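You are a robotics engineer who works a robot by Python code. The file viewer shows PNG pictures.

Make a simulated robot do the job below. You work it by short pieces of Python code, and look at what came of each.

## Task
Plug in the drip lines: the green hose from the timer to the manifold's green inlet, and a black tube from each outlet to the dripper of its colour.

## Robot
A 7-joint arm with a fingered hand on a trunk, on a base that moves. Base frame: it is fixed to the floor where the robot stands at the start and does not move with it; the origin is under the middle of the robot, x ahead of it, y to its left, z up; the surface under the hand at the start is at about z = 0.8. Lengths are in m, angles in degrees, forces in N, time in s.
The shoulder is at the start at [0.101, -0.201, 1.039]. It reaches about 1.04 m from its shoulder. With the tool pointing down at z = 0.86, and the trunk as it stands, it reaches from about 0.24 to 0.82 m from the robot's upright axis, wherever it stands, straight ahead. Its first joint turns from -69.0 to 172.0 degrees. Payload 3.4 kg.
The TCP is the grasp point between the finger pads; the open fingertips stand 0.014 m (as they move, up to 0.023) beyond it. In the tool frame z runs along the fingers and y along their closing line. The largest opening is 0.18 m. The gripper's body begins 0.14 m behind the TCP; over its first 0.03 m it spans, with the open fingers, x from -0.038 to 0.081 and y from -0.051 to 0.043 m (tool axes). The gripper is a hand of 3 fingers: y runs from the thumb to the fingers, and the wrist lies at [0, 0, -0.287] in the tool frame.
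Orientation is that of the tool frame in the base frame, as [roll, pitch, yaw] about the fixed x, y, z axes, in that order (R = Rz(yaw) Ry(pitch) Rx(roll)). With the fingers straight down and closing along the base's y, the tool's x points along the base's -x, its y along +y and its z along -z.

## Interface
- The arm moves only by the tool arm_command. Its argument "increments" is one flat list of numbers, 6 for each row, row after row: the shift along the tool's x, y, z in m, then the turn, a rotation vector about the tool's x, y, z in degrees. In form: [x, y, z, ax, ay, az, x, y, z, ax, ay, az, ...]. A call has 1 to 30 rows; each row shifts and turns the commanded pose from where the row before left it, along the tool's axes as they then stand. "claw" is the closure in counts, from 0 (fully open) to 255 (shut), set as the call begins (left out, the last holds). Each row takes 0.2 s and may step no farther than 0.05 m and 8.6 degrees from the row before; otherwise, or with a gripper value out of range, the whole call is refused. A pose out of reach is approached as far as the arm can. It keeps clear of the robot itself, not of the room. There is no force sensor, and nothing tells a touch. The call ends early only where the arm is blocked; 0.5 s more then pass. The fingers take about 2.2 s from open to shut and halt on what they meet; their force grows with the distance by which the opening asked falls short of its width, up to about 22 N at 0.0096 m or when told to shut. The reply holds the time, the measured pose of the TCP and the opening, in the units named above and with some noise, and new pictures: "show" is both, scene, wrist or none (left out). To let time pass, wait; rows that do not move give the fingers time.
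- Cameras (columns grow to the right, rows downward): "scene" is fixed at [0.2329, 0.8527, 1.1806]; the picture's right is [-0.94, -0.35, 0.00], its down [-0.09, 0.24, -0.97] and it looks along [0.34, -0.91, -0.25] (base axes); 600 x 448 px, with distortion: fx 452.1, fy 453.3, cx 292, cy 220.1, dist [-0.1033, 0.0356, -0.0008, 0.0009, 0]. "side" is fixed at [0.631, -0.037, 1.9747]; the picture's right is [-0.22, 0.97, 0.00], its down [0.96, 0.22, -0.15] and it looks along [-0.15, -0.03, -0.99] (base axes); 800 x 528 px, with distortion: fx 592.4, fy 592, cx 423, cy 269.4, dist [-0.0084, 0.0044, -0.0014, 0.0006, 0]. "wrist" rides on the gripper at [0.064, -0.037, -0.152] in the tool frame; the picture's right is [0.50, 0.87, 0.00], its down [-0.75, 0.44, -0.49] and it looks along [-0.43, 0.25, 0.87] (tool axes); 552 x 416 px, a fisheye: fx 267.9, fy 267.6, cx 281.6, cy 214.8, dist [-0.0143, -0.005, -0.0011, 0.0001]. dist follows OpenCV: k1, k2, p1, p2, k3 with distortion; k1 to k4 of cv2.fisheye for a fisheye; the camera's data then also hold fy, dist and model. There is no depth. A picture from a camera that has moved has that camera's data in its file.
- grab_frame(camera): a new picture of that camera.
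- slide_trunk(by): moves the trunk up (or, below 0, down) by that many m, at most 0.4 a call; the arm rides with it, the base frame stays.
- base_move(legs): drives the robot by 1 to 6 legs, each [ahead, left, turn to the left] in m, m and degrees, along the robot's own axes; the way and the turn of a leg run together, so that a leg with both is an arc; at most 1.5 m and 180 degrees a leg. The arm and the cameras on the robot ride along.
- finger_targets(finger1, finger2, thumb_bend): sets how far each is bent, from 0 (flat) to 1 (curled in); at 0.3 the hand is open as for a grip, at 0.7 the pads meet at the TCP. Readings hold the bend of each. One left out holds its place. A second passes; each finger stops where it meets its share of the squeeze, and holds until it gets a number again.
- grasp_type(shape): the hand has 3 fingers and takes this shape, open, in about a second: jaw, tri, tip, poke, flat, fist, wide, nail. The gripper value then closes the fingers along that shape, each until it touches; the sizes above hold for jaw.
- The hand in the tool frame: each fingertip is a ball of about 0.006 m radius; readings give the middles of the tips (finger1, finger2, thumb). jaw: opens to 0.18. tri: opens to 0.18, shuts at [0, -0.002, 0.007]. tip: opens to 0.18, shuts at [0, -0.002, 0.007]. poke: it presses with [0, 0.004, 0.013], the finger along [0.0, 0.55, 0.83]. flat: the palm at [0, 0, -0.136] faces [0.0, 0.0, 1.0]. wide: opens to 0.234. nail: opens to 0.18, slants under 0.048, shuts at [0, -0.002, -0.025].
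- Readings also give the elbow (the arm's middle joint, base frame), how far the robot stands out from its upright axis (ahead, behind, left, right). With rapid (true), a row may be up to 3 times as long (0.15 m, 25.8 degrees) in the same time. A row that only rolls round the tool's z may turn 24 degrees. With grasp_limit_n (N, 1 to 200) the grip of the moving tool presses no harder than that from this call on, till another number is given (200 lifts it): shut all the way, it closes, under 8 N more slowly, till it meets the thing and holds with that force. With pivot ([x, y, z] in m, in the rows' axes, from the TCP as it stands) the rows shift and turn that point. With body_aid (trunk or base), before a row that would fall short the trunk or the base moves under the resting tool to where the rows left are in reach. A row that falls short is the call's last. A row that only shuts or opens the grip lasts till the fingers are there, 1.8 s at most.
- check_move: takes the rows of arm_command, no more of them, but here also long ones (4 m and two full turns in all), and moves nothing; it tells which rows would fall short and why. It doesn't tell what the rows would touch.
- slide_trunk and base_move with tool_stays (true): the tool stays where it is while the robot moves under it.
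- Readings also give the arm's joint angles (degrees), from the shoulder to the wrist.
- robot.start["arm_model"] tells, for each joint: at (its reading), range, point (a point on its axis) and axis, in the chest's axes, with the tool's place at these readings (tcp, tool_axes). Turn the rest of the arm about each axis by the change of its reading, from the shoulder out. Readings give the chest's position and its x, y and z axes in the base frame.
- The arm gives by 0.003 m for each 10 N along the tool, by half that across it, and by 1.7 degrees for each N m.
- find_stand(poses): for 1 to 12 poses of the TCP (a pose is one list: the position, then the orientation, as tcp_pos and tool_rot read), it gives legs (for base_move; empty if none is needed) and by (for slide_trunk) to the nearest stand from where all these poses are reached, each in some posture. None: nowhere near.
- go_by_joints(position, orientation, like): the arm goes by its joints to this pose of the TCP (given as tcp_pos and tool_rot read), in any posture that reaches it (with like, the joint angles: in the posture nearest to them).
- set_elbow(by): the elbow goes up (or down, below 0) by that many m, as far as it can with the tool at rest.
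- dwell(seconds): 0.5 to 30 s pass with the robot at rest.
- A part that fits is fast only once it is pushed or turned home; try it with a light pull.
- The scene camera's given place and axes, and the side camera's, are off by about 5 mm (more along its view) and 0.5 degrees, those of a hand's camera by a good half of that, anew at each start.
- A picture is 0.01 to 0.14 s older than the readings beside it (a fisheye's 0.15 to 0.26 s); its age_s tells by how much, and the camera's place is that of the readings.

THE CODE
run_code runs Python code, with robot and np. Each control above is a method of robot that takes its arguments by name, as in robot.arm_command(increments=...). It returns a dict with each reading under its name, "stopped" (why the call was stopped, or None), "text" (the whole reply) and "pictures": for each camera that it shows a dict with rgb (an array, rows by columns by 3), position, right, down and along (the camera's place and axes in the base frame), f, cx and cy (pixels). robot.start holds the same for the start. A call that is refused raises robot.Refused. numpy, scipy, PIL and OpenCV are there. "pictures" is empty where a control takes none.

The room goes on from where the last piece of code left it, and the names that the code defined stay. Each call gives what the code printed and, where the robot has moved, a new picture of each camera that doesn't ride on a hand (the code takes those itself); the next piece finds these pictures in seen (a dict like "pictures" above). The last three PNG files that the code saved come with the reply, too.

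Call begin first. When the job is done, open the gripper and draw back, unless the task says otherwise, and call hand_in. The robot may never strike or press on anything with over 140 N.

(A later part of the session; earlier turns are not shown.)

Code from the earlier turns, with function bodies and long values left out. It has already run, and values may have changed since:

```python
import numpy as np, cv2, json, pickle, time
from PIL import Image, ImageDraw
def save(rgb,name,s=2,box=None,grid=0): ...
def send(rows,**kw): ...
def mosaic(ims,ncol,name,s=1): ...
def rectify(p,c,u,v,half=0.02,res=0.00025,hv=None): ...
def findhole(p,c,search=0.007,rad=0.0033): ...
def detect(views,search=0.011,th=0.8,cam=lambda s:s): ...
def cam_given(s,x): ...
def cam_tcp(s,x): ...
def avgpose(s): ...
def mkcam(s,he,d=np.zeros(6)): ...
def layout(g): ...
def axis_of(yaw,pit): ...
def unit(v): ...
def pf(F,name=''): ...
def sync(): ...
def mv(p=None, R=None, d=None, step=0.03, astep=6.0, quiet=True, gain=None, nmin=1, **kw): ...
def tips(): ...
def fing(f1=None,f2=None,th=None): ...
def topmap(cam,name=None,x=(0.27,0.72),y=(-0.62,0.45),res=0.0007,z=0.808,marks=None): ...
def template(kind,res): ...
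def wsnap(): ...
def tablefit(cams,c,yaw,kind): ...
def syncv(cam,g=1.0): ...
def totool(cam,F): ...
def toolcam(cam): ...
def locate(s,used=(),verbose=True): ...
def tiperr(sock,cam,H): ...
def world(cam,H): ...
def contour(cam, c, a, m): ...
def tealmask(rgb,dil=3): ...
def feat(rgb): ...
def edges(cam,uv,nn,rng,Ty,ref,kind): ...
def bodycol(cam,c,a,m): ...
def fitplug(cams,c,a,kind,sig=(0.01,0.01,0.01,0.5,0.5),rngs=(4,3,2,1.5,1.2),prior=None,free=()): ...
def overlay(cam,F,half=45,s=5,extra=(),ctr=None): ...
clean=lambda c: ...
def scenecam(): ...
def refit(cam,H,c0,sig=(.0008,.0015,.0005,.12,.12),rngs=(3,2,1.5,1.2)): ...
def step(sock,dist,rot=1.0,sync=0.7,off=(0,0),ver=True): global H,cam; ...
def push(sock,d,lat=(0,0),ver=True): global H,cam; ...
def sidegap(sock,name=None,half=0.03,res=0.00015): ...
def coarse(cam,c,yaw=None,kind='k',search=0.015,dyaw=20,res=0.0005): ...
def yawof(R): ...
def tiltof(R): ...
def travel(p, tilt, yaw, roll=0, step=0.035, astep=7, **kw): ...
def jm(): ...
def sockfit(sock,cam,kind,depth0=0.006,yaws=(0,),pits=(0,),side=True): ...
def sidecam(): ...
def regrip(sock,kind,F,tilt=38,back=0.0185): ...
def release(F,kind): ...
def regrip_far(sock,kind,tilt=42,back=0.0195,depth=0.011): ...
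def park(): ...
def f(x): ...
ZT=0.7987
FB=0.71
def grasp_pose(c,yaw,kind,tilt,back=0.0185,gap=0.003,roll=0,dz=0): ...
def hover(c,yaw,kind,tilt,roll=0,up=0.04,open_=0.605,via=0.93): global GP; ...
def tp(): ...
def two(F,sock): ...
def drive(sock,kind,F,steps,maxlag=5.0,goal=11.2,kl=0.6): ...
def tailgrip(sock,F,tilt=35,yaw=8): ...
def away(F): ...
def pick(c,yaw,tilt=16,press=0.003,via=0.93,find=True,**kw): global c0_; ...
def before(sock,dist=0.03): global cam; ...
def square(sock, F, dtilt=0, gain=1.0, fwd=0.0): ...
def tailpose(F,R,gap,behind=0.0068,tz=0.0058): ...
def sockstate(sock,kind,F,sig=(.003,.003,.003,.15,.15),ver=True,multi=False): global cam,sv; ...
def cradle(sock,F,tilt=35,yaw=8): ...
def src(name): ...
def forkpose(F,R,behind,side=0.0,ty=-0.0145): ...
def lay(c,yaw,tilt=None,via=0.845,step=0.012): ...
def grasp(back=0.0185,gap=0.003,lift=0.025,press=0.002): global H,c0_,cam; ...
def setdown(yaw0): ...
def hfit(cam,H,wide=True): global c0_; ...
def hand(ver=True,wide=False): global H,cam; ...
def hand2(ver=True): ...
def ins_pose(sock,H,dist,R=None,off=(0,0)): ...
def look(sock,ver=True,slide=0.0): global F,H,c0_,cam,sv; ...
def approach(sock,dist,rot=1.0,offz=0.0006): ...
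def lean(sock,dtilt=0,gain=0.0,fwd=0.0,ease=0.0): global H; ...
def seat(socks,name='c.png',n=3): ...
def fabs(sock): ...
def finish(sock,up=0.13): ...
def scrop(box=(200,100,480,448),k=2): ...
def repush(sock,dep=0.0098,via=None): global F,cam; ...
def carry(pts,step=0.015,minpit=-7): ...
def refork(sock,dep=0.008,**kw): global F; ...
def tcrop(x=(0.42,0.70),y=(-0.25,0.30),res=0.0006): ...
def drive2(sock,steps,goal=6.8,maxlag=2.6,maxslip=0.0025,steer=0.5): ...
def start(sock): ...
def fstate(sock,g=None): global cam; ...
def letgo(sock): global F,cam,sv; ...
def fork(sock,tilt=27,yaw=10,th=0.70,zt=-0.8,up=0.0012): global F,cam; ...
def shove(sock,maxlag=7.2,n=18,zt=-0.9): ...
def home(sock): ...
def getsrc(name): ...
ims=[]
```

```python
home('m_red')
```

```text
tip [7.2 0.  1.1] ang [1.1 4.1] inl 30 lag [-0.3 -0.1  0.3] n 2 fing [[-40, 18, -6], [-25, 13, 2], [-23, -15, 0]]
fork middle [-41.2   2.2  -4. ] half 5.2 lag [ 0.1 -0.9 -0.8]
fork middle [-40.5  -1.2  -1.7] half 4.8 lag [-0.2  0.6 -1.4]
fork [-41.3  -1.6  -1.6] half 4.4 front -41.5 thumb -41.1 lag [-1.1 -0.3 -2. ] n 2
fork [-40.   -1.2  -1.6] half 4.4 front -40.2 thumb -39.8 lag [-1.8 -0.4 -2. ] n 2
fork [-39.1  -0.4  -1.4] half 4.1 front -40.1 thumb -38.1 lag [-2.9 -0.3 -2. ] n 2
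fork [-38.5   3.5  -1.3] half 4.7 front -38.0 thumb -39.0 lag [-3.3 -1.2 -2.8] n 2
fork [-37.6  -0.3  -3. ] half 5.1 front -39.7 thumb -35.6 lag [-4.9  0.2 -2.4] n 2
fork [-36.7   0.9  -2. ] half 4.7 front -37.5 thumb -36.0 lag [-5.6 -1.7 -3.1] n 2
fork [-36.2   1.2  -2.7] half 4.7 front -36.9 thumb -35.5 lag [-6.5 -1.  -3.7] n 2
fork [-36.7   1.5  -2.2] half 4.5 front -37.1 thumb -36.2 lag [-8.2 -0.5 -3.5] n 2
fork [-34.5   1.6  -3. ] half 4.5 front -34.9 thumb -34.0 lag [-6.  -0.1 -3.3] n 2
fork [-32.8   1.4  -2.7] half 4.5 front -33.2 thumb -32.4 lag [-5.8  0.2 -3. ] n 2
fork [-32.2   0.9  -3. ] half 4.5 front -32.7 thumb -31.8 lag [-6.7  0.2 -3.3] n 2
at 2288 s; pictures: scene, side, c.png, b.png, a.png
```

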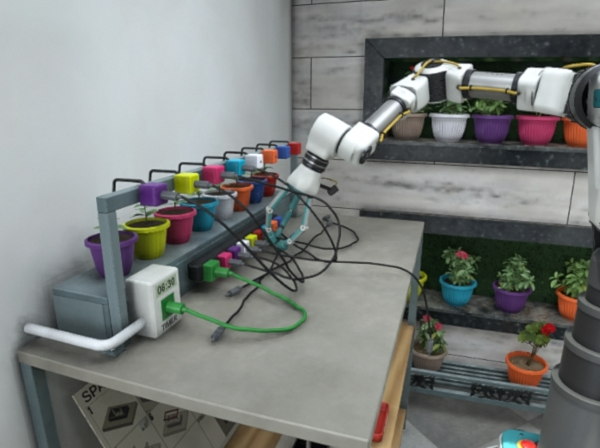

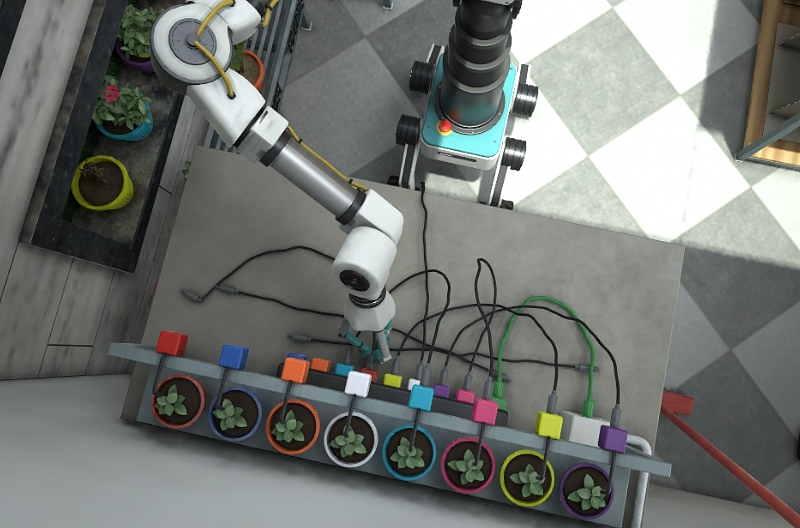

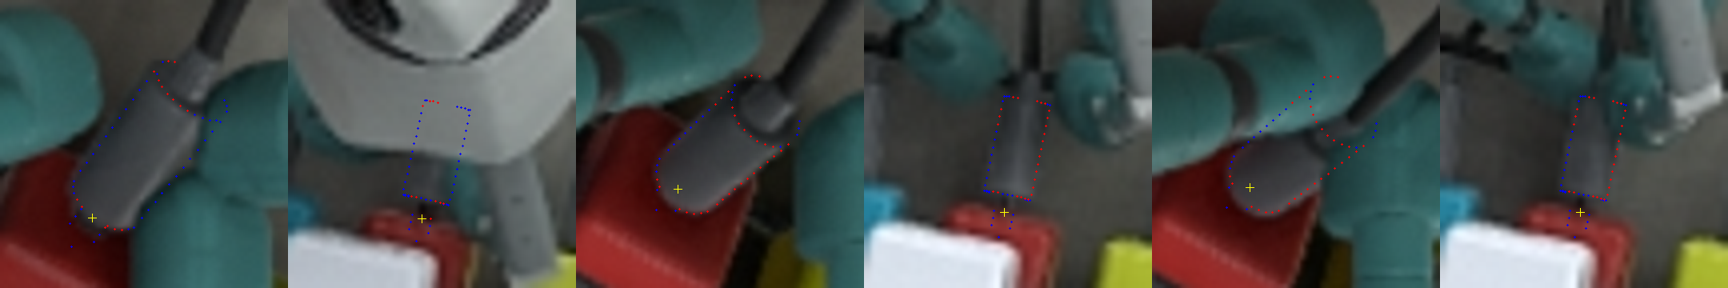

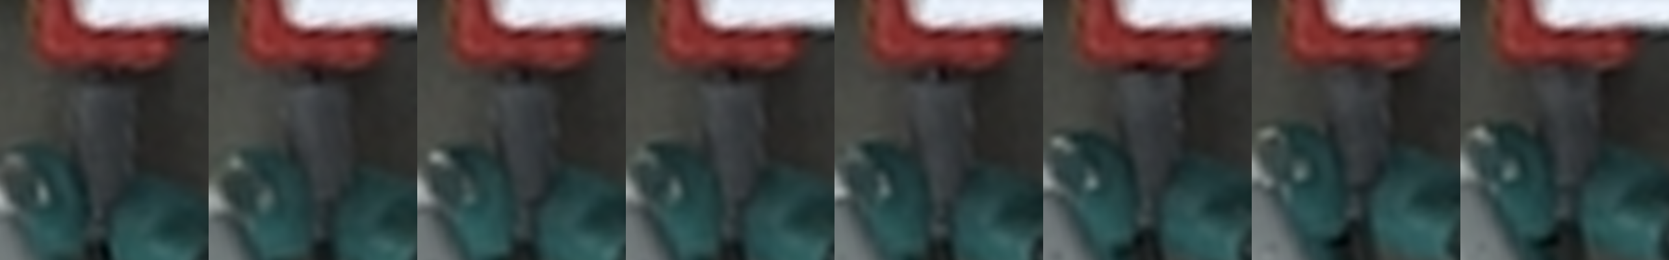

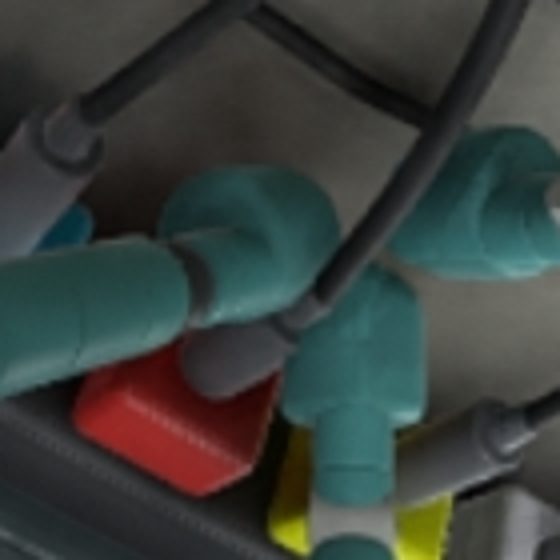

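```python
finish('m_red')
travel([0.57,-0.16,0.96],15,5)
travel([0.50,-0.28,1.08],5,0)
travel([0.36,-0.36,1.10],5,0)
seat(['m_red','m_cyan','m_yellow','m_white','d_cyan'],'c.png')
topmap(sidecam(),'b.png')
```

```text
m_red tail end 35.5 (contrast 50)
m_red tail end 35.5 (contrast 65)
m_cyan tail end 35.8 (contrast 76)
m_yellow tail end 35.5 (contrast 61)
m_white tail end 36.0 (contrast 55)
d_cyan tail end 35.8 (contrast 74)
at 2303 s; pictures: scene, side, c.png, b.png
```

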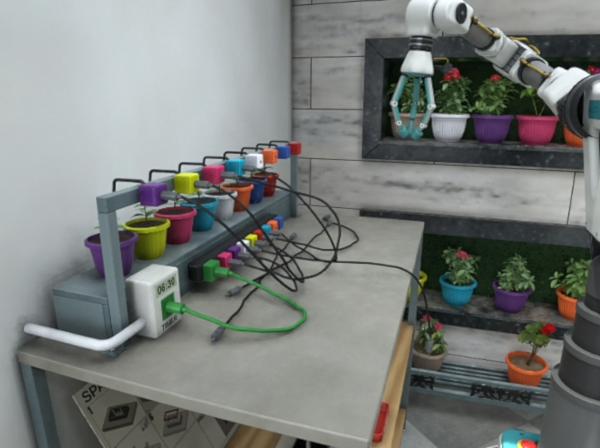

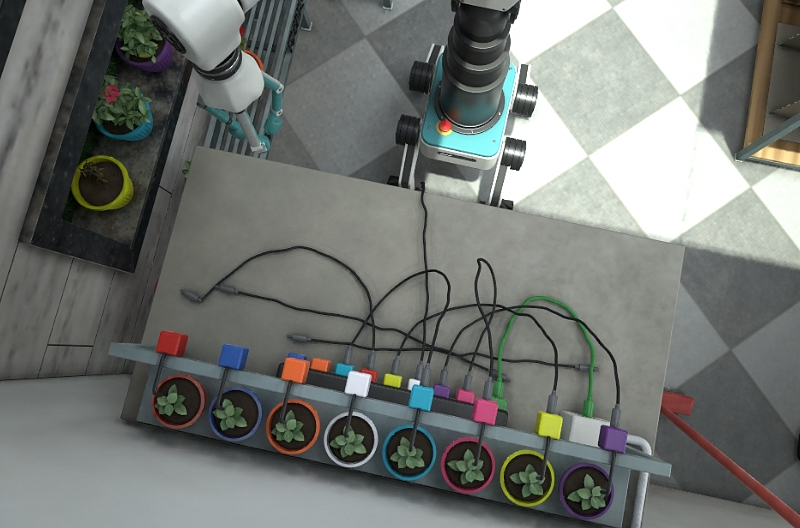

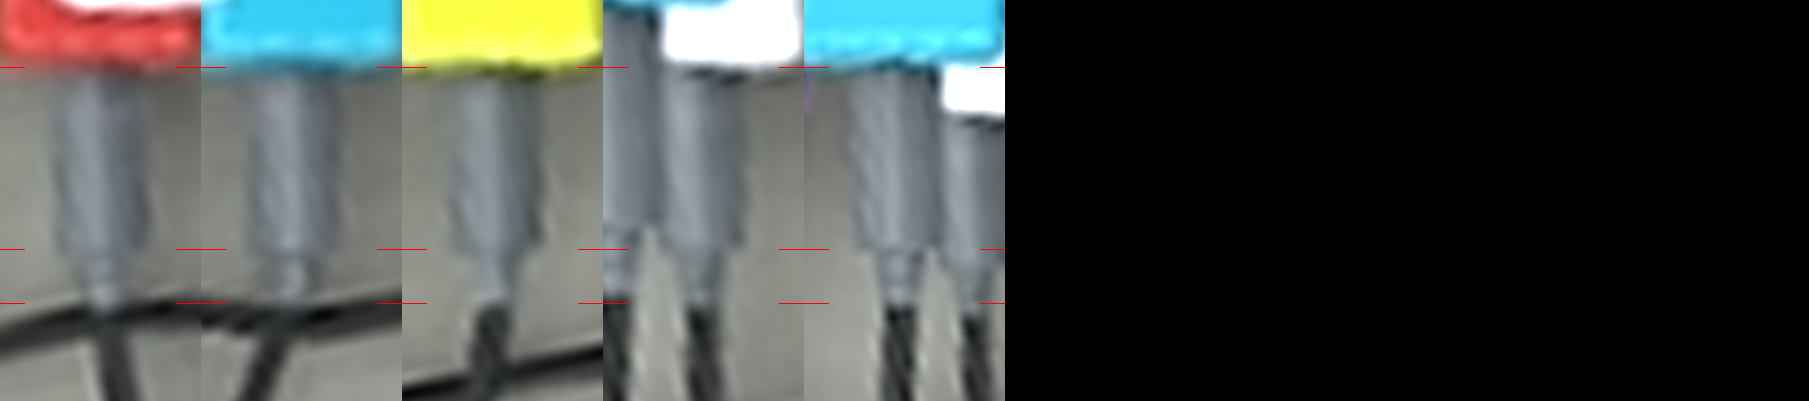

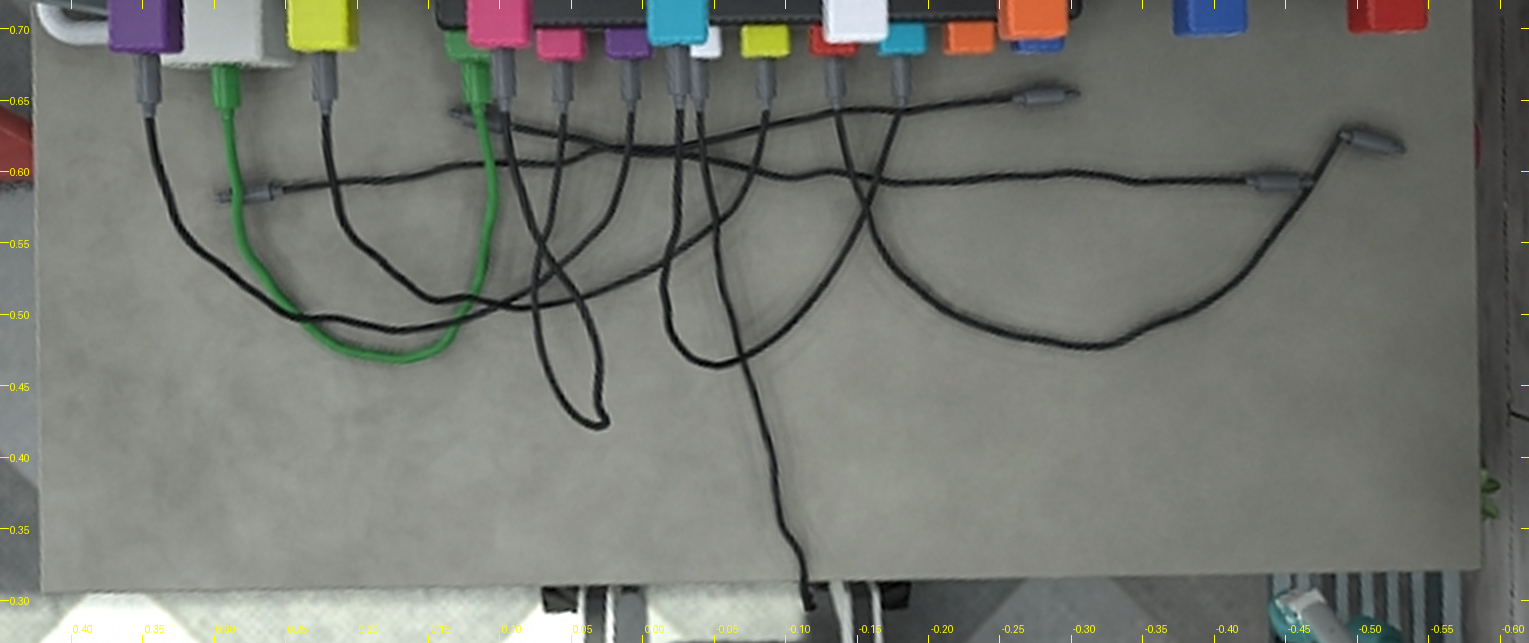

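```python
fing(FB,FB,0.595)
travel([0.36,-0.085,0.98],0,8)
mv([0.365,-0.084,0.87],step=0.02)
cam=wsnap(); save(cam['rgb'],'c.png',1.6); save(scrop((300,180,480,340),4),'a.png',1); print(tp(),jm())
```

```text
[6.6, 3.0, 5.7, -4.0, 1.6, 5.9, 0.1, -30.5, 7.4] (array([ 117.7,   26.6, -114.9,  128.7,   97.3,  -66.9,   -1.8]), np.float64(15.300000000000011))
at 2309 s; pictures: scene, side, c.png, a.png
```

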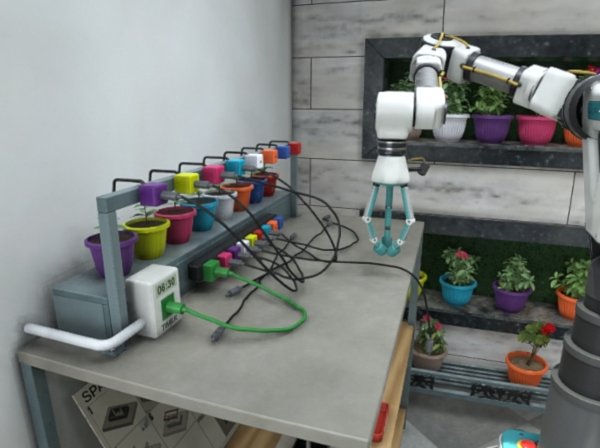

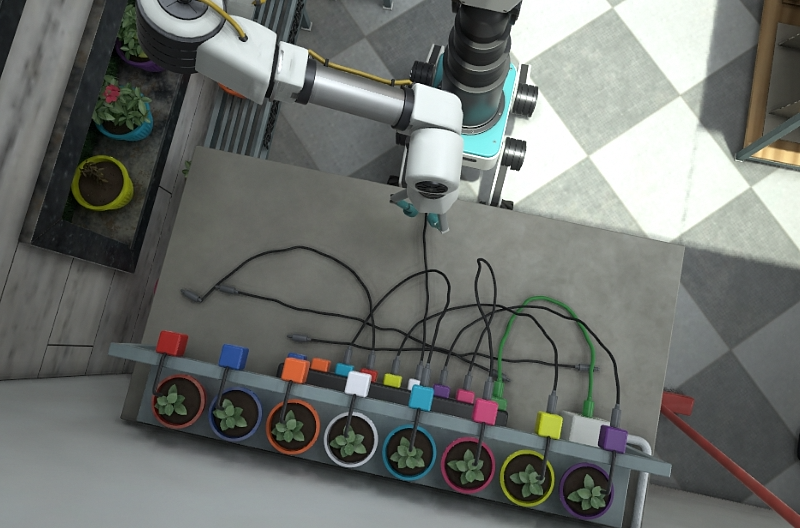

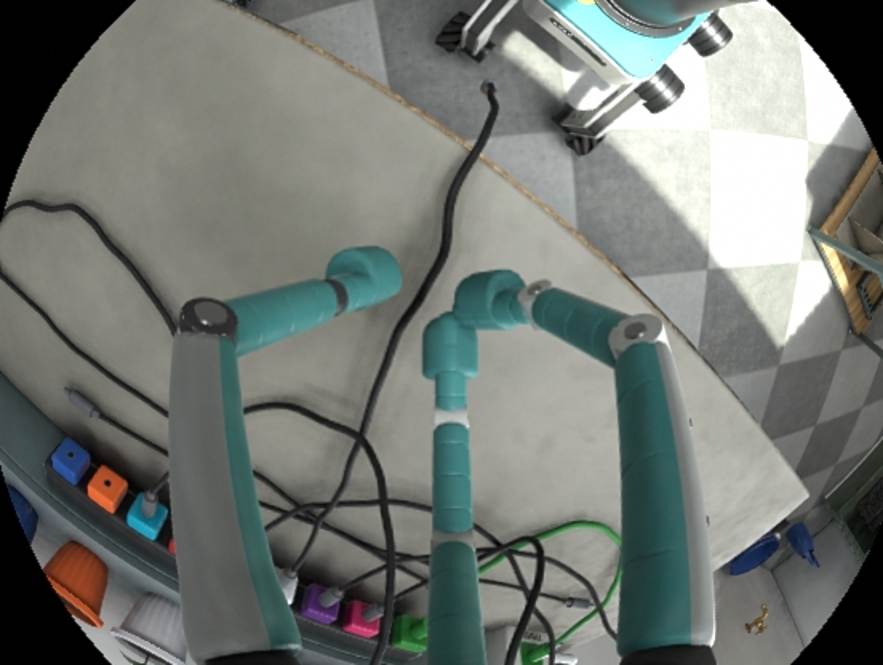

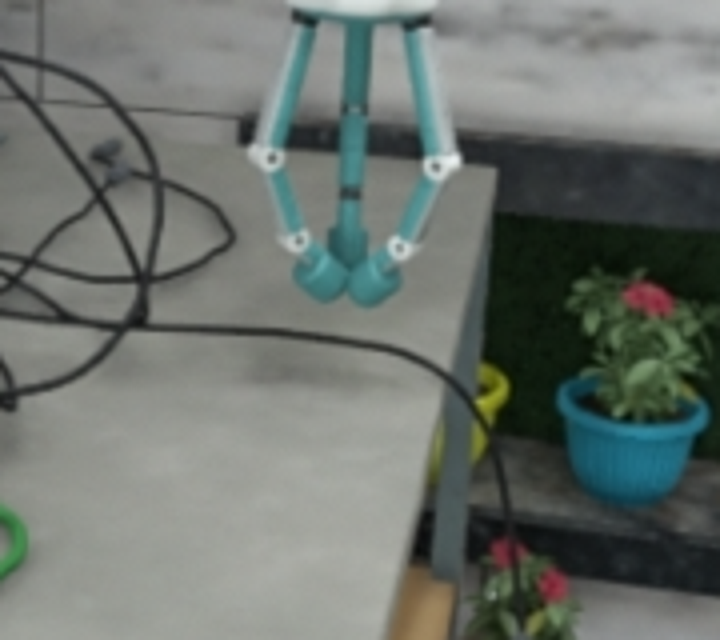

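```python
ims=[]
def wcrop(c=None,k=3): 
    c=wsnap() if c is None else c
    return np.array(Image.fromarray(c['rgb']).crop((180,100,360,280)).resize((180*k,180*k),Image.BICUBIC))
mv([0.365,-0.084,0.84],step=0.008,gain=0); ims.append(wcrop())
mv([0.365,-0.084,ZT+0.019],step=0.006,gain=0); ims.append(wcrop())
mv(d=[0.001,-0.008,0],step=0.004,gain=0); fing(th=0.72); ims.append(wcrop()); print(tp())
mosaic(ims,3,'c.png'); save(scrop((300,180,480,340),4),'a.png',1)
```

```text
[4.4, 3.8, 6.1, -5.2, 2.9, 6.4, 0.4, -5.0, 6.5]
at 2317 s; pictures: scene, side, c.png, a.png
```

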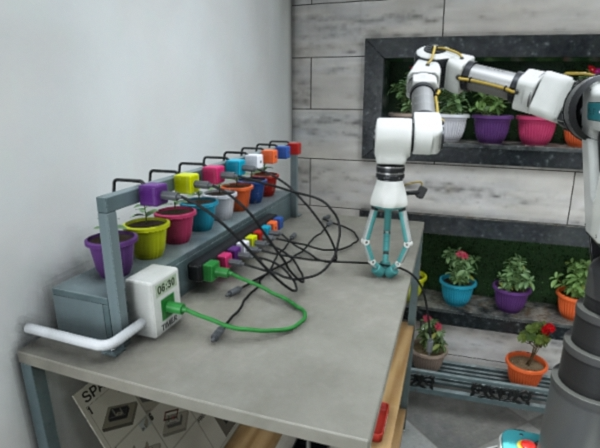

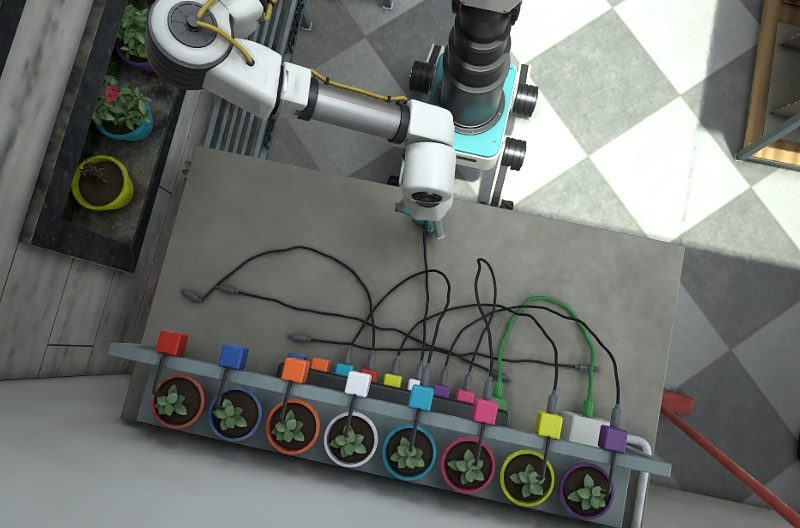

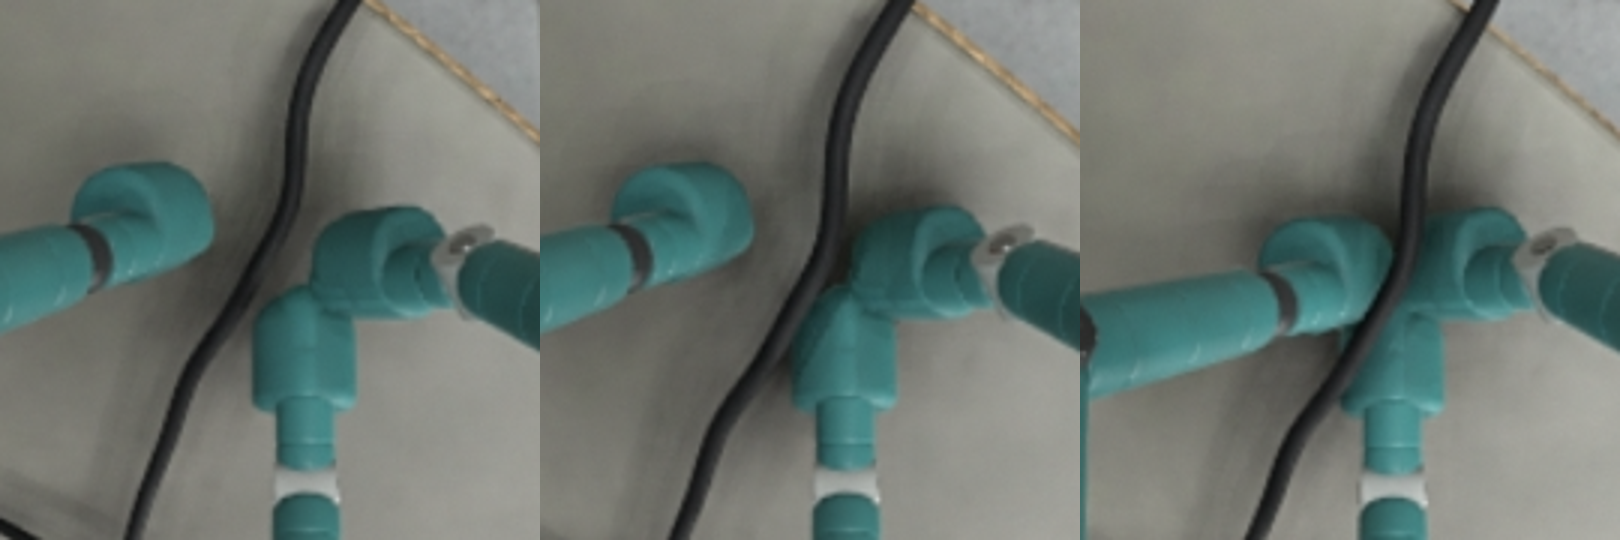

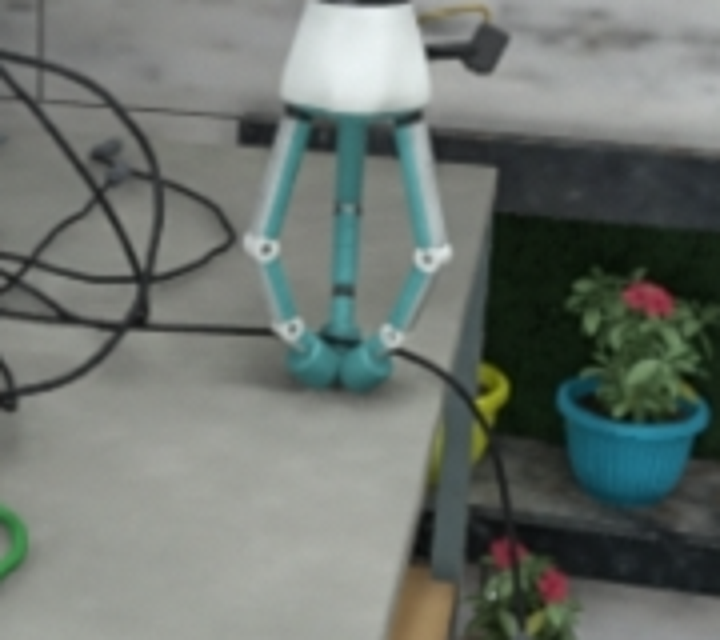

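```python
ims=[]
for p in ([0.372,-0.095,0.88],[0.385,-0.10,0.935],[0.40,-0.105,0.98]):
    travel(p,0,10,step=0.01); ims.append(scrop((250,120,480,380),2))
mosaic(ims,3,'a.png'); seat(['m_white','m_cyan','d_cyan'],'c.png',2); save(wsnap()['rgb'],'b.png',1.3)
```

```text
m_white tail end 35.8 (contrast 35)
m_cyan tail end 35.8 (contrast 66)
d_cyan tail end 35.7 (contrast 65)
at 2325 s; pictures: scene, side, a.png, c.png, b.png
```

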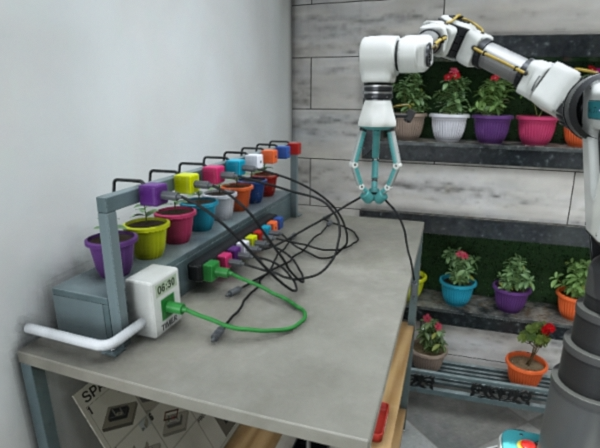

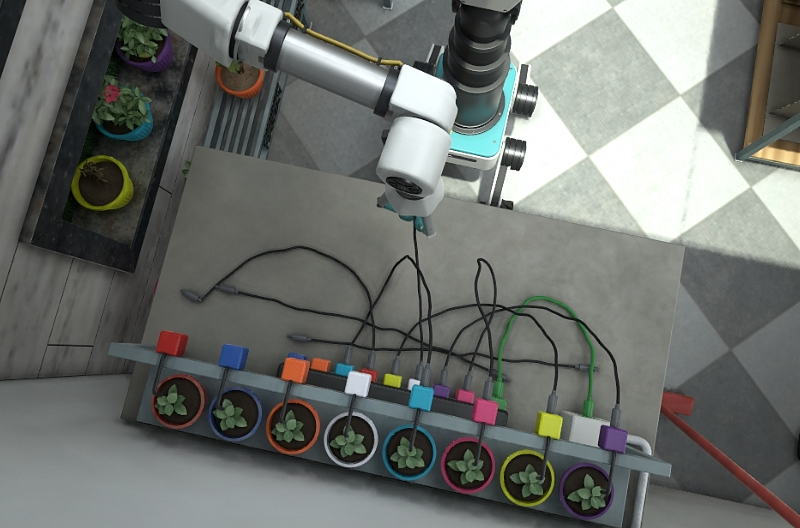

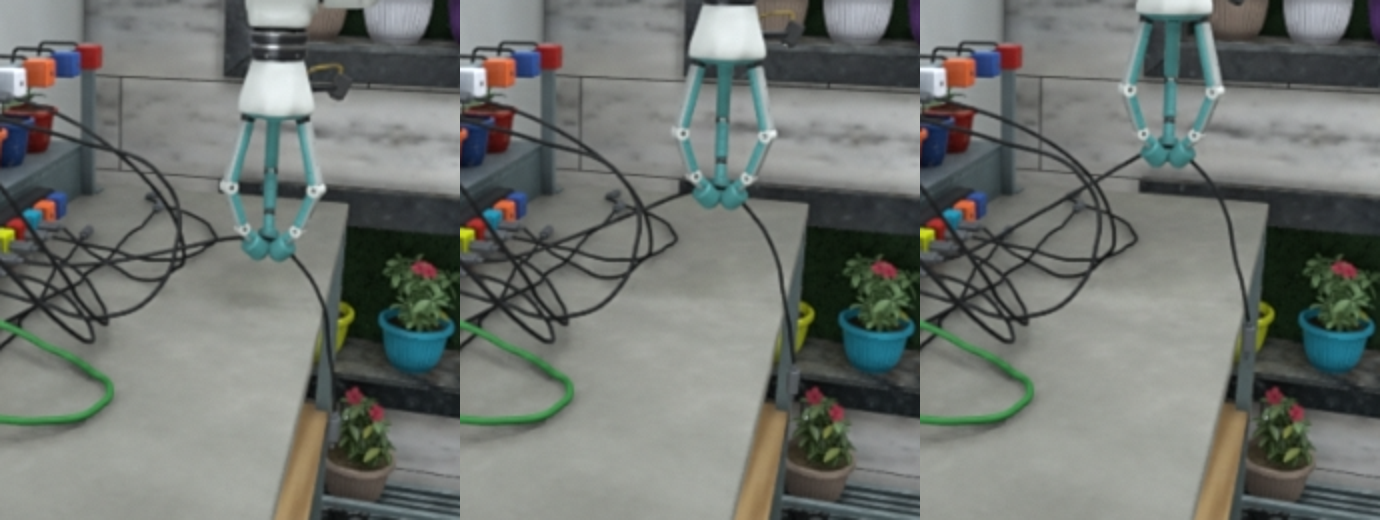

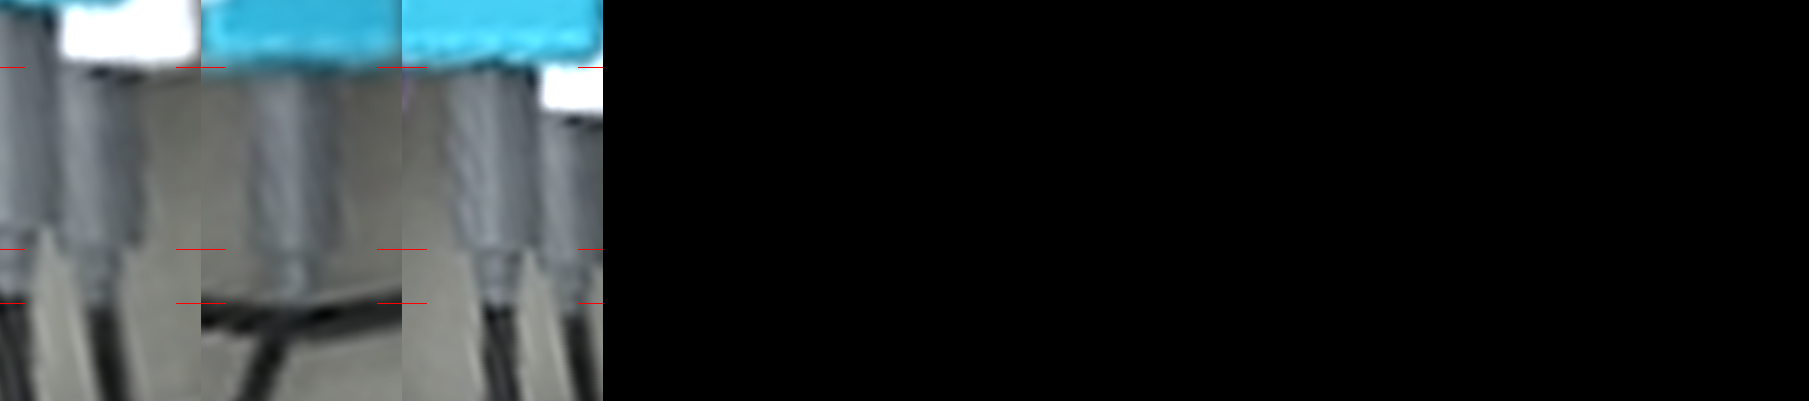

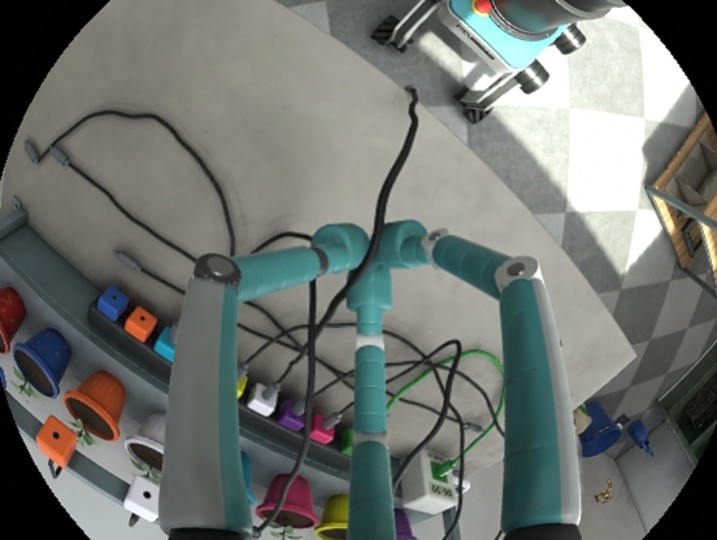

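```python
ims=[]
for p in ([0.405,-0.107,1.005],[0.412,-0.11,1.03],[0.425,-0.115,1.055]):
    travel(p,0,12,step=0.006); ims.append(scrop((250,100,480,360),2)); seat(['m_white'],'c.png',1)
mosaic(ims,3,'a.png'); seat(['m_white','m_cyan','d_cyan'],'c.png',2); save(wsnap()['rgb'],'b.png',1.3)
```

```text
m_white tail end 35.5 (contrast 33)
m_white tail end 35.2 (contrast 45)
m_white tail end 35.4 (contrast 43)
m_white tail end 35.4 (contrast 43)
m_cyan tail end 35.8 (contrast 68)
d_cyan tail end 35.7 (contrast 64)
at 2333 s; pictures: scene, side, a.png, c.png, b.png
```

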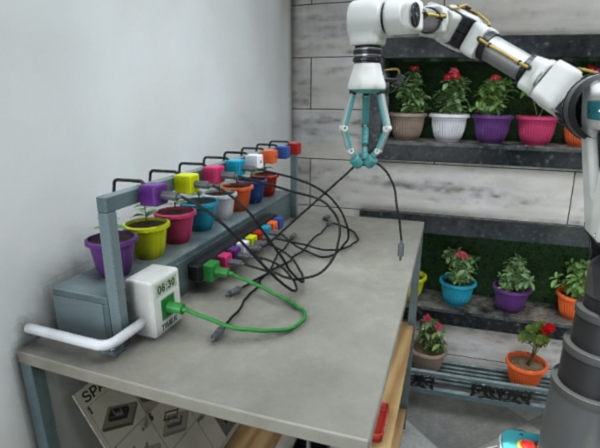

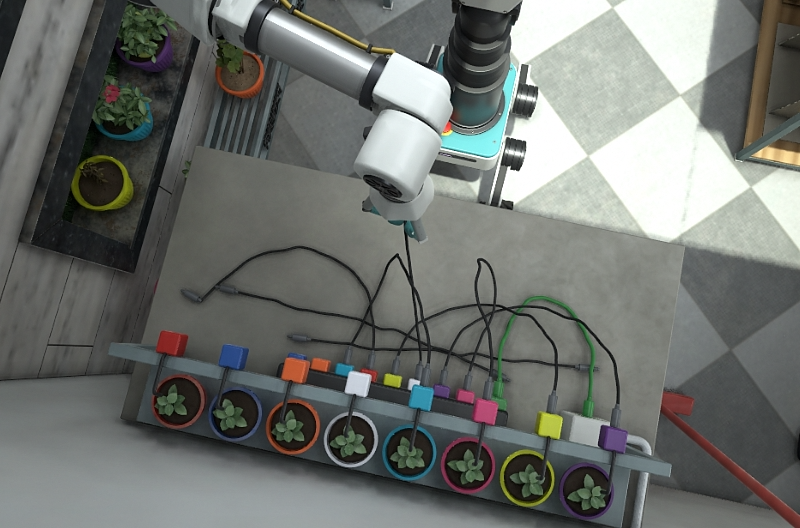

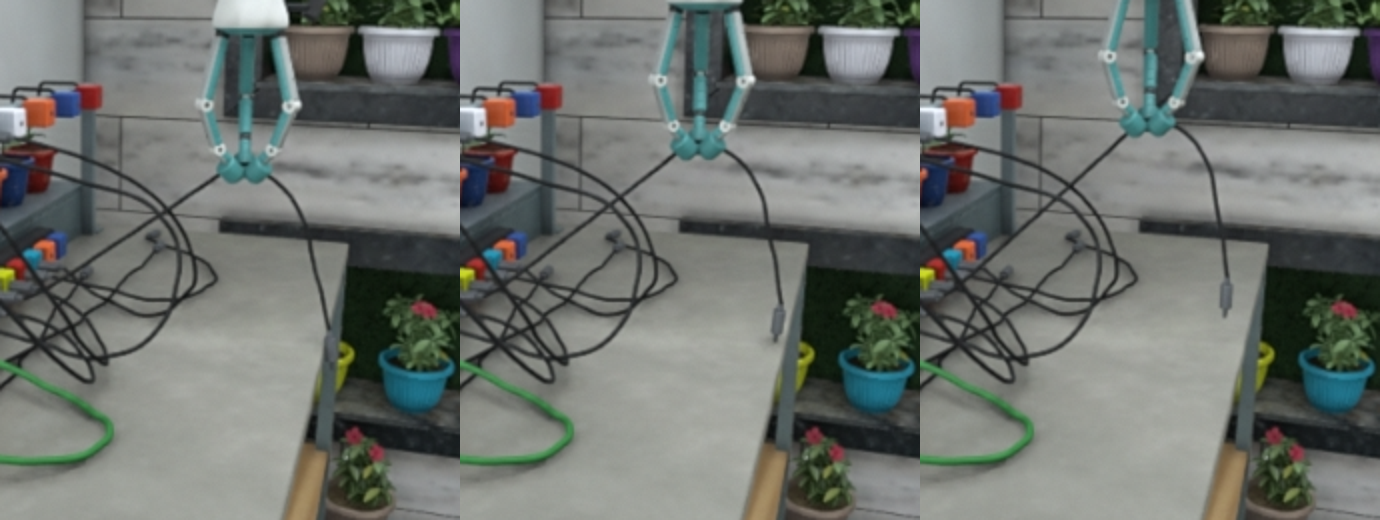

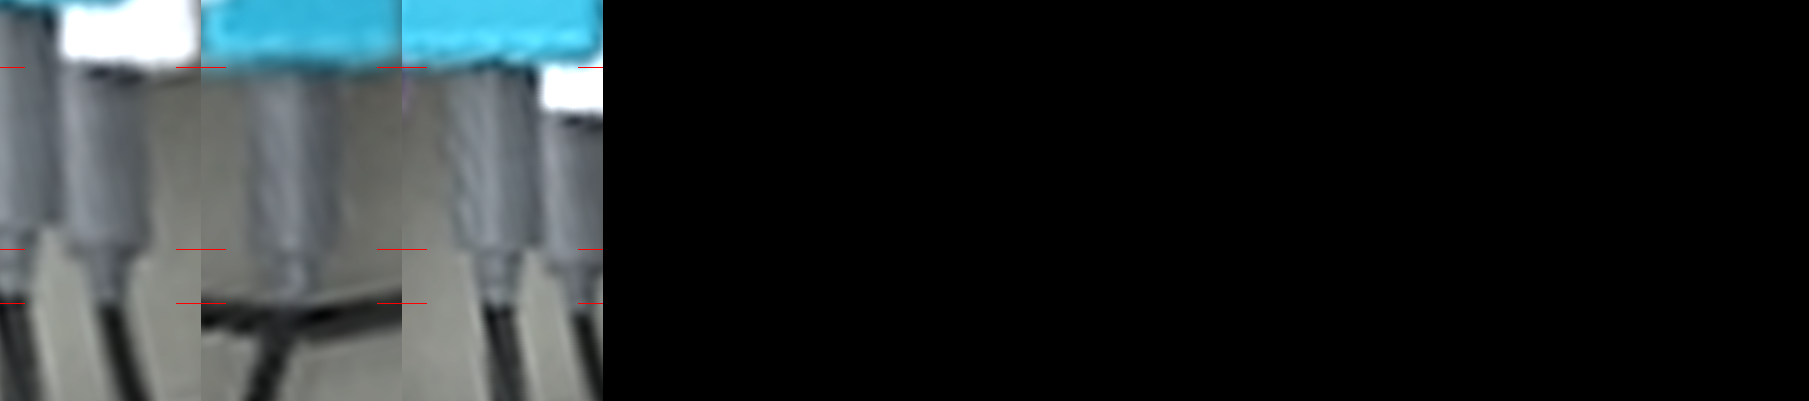

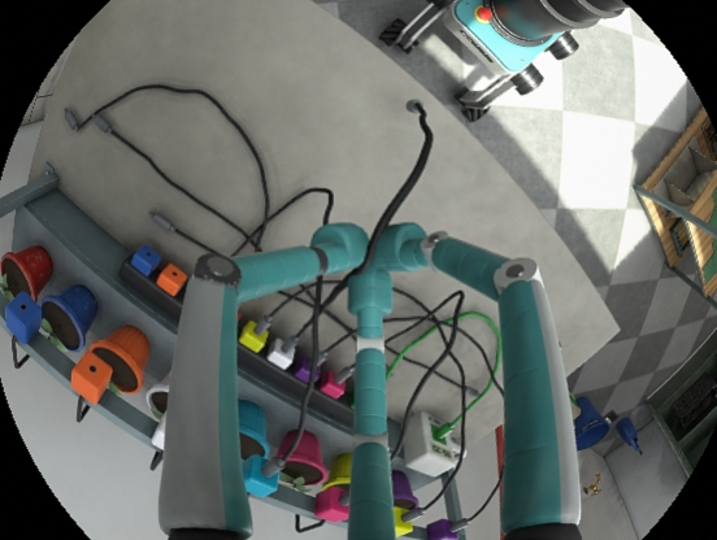

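```python
ims=[]
for p,yw in (([0.44,-0.17,1.05],32),([0.455,-0.225,1.03],55),([0.46,-0.265,1.005],70)):
    travel(p,0,yw,step=0.008); ims.append(scrop((250,100,480,360),2)); seat(['m_white'],'c.png',1)
mosaic(ims,3,'a.png'); seat(['m_white','m_cyan','d_cyan'],'c.png',2); save(wsnap()['rgb'],'b.png',1.3)
```

```text
m_white tail end 36.0 (contrast 33)
m_white tail end 35.4 (contrast 34)
m_white tail end 42.9 (contrast 4)
m_white tail end 45.0 (contrast 5)
m_cyan tail end 35.8 (contrast 75)
d_cyan tail end 35.8 (contrast 72)
at 2345 s; pictures: scene, side, a.png, c.png, b.png
```

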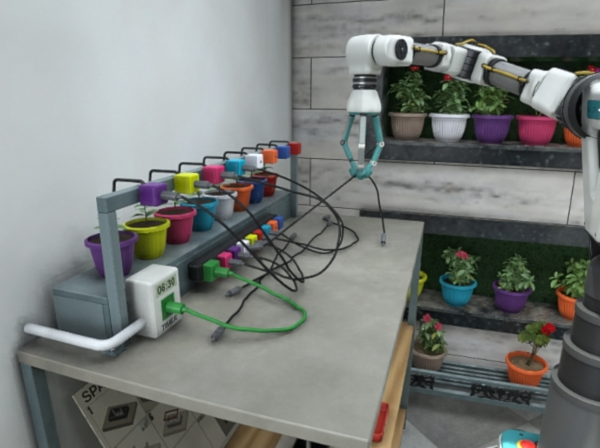

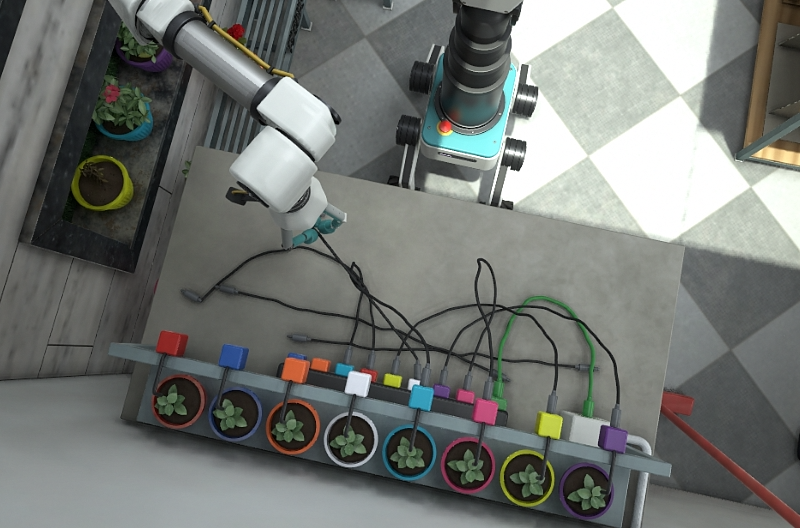

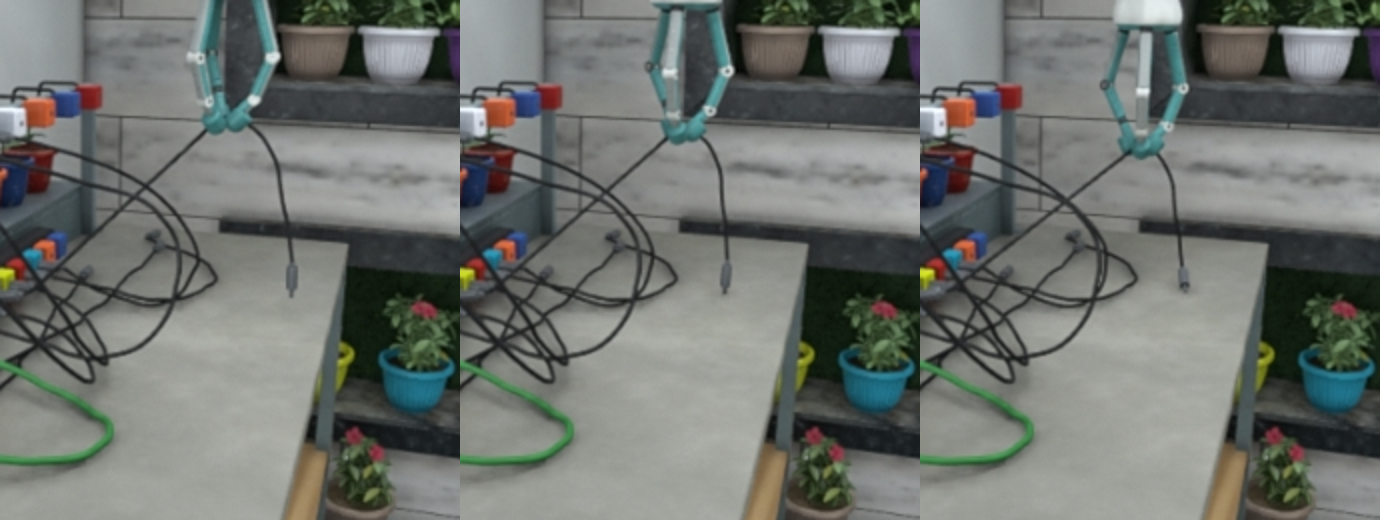

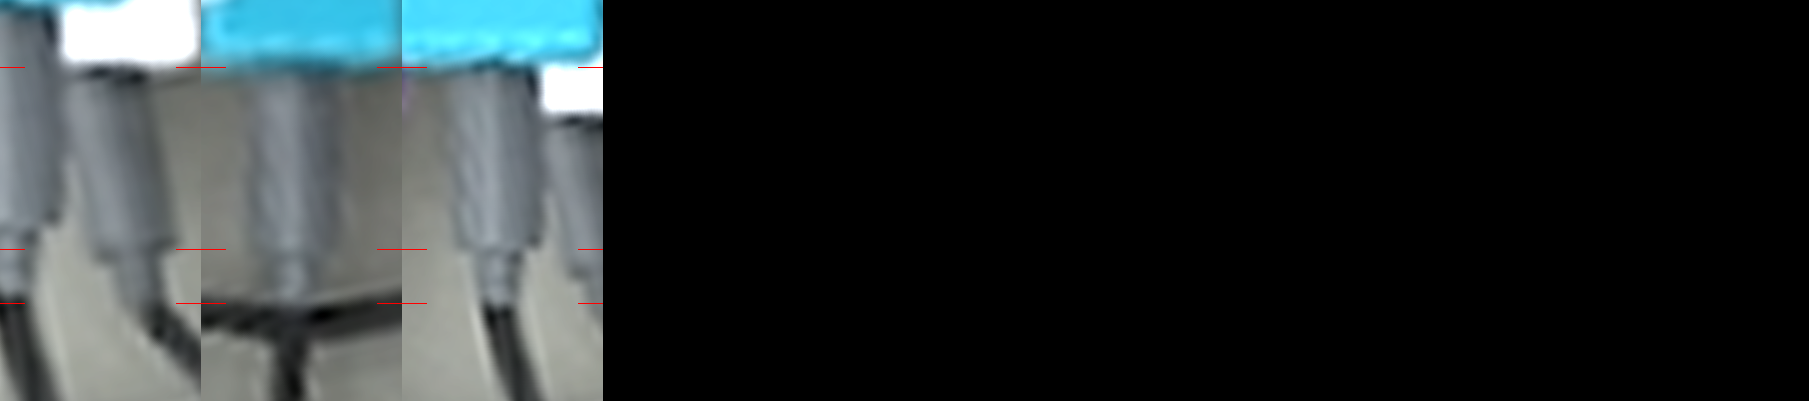

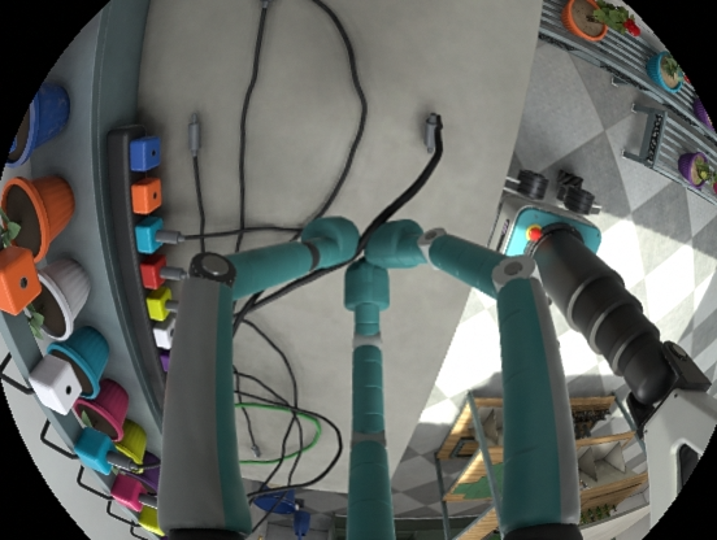

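```python
mv(d=[0.013,0.015,-0.006],step=0.004,gain=0)
seat(['m_white','m_cyan','d_cyan'],'c.png',2); save(wsnap()['rgb'],'b.png',1.3); save(scrop((250,100,480,360),3),'a.png',1)
```

```text
m_white tail end 37.5 (contrast 34)
m_cyan tail end 35.8 (contrast 72)
d_cyan tail end 36.0 (contrast 65)
at 2350 s; pictures: scene, side, c.png, b.png, a.png
```

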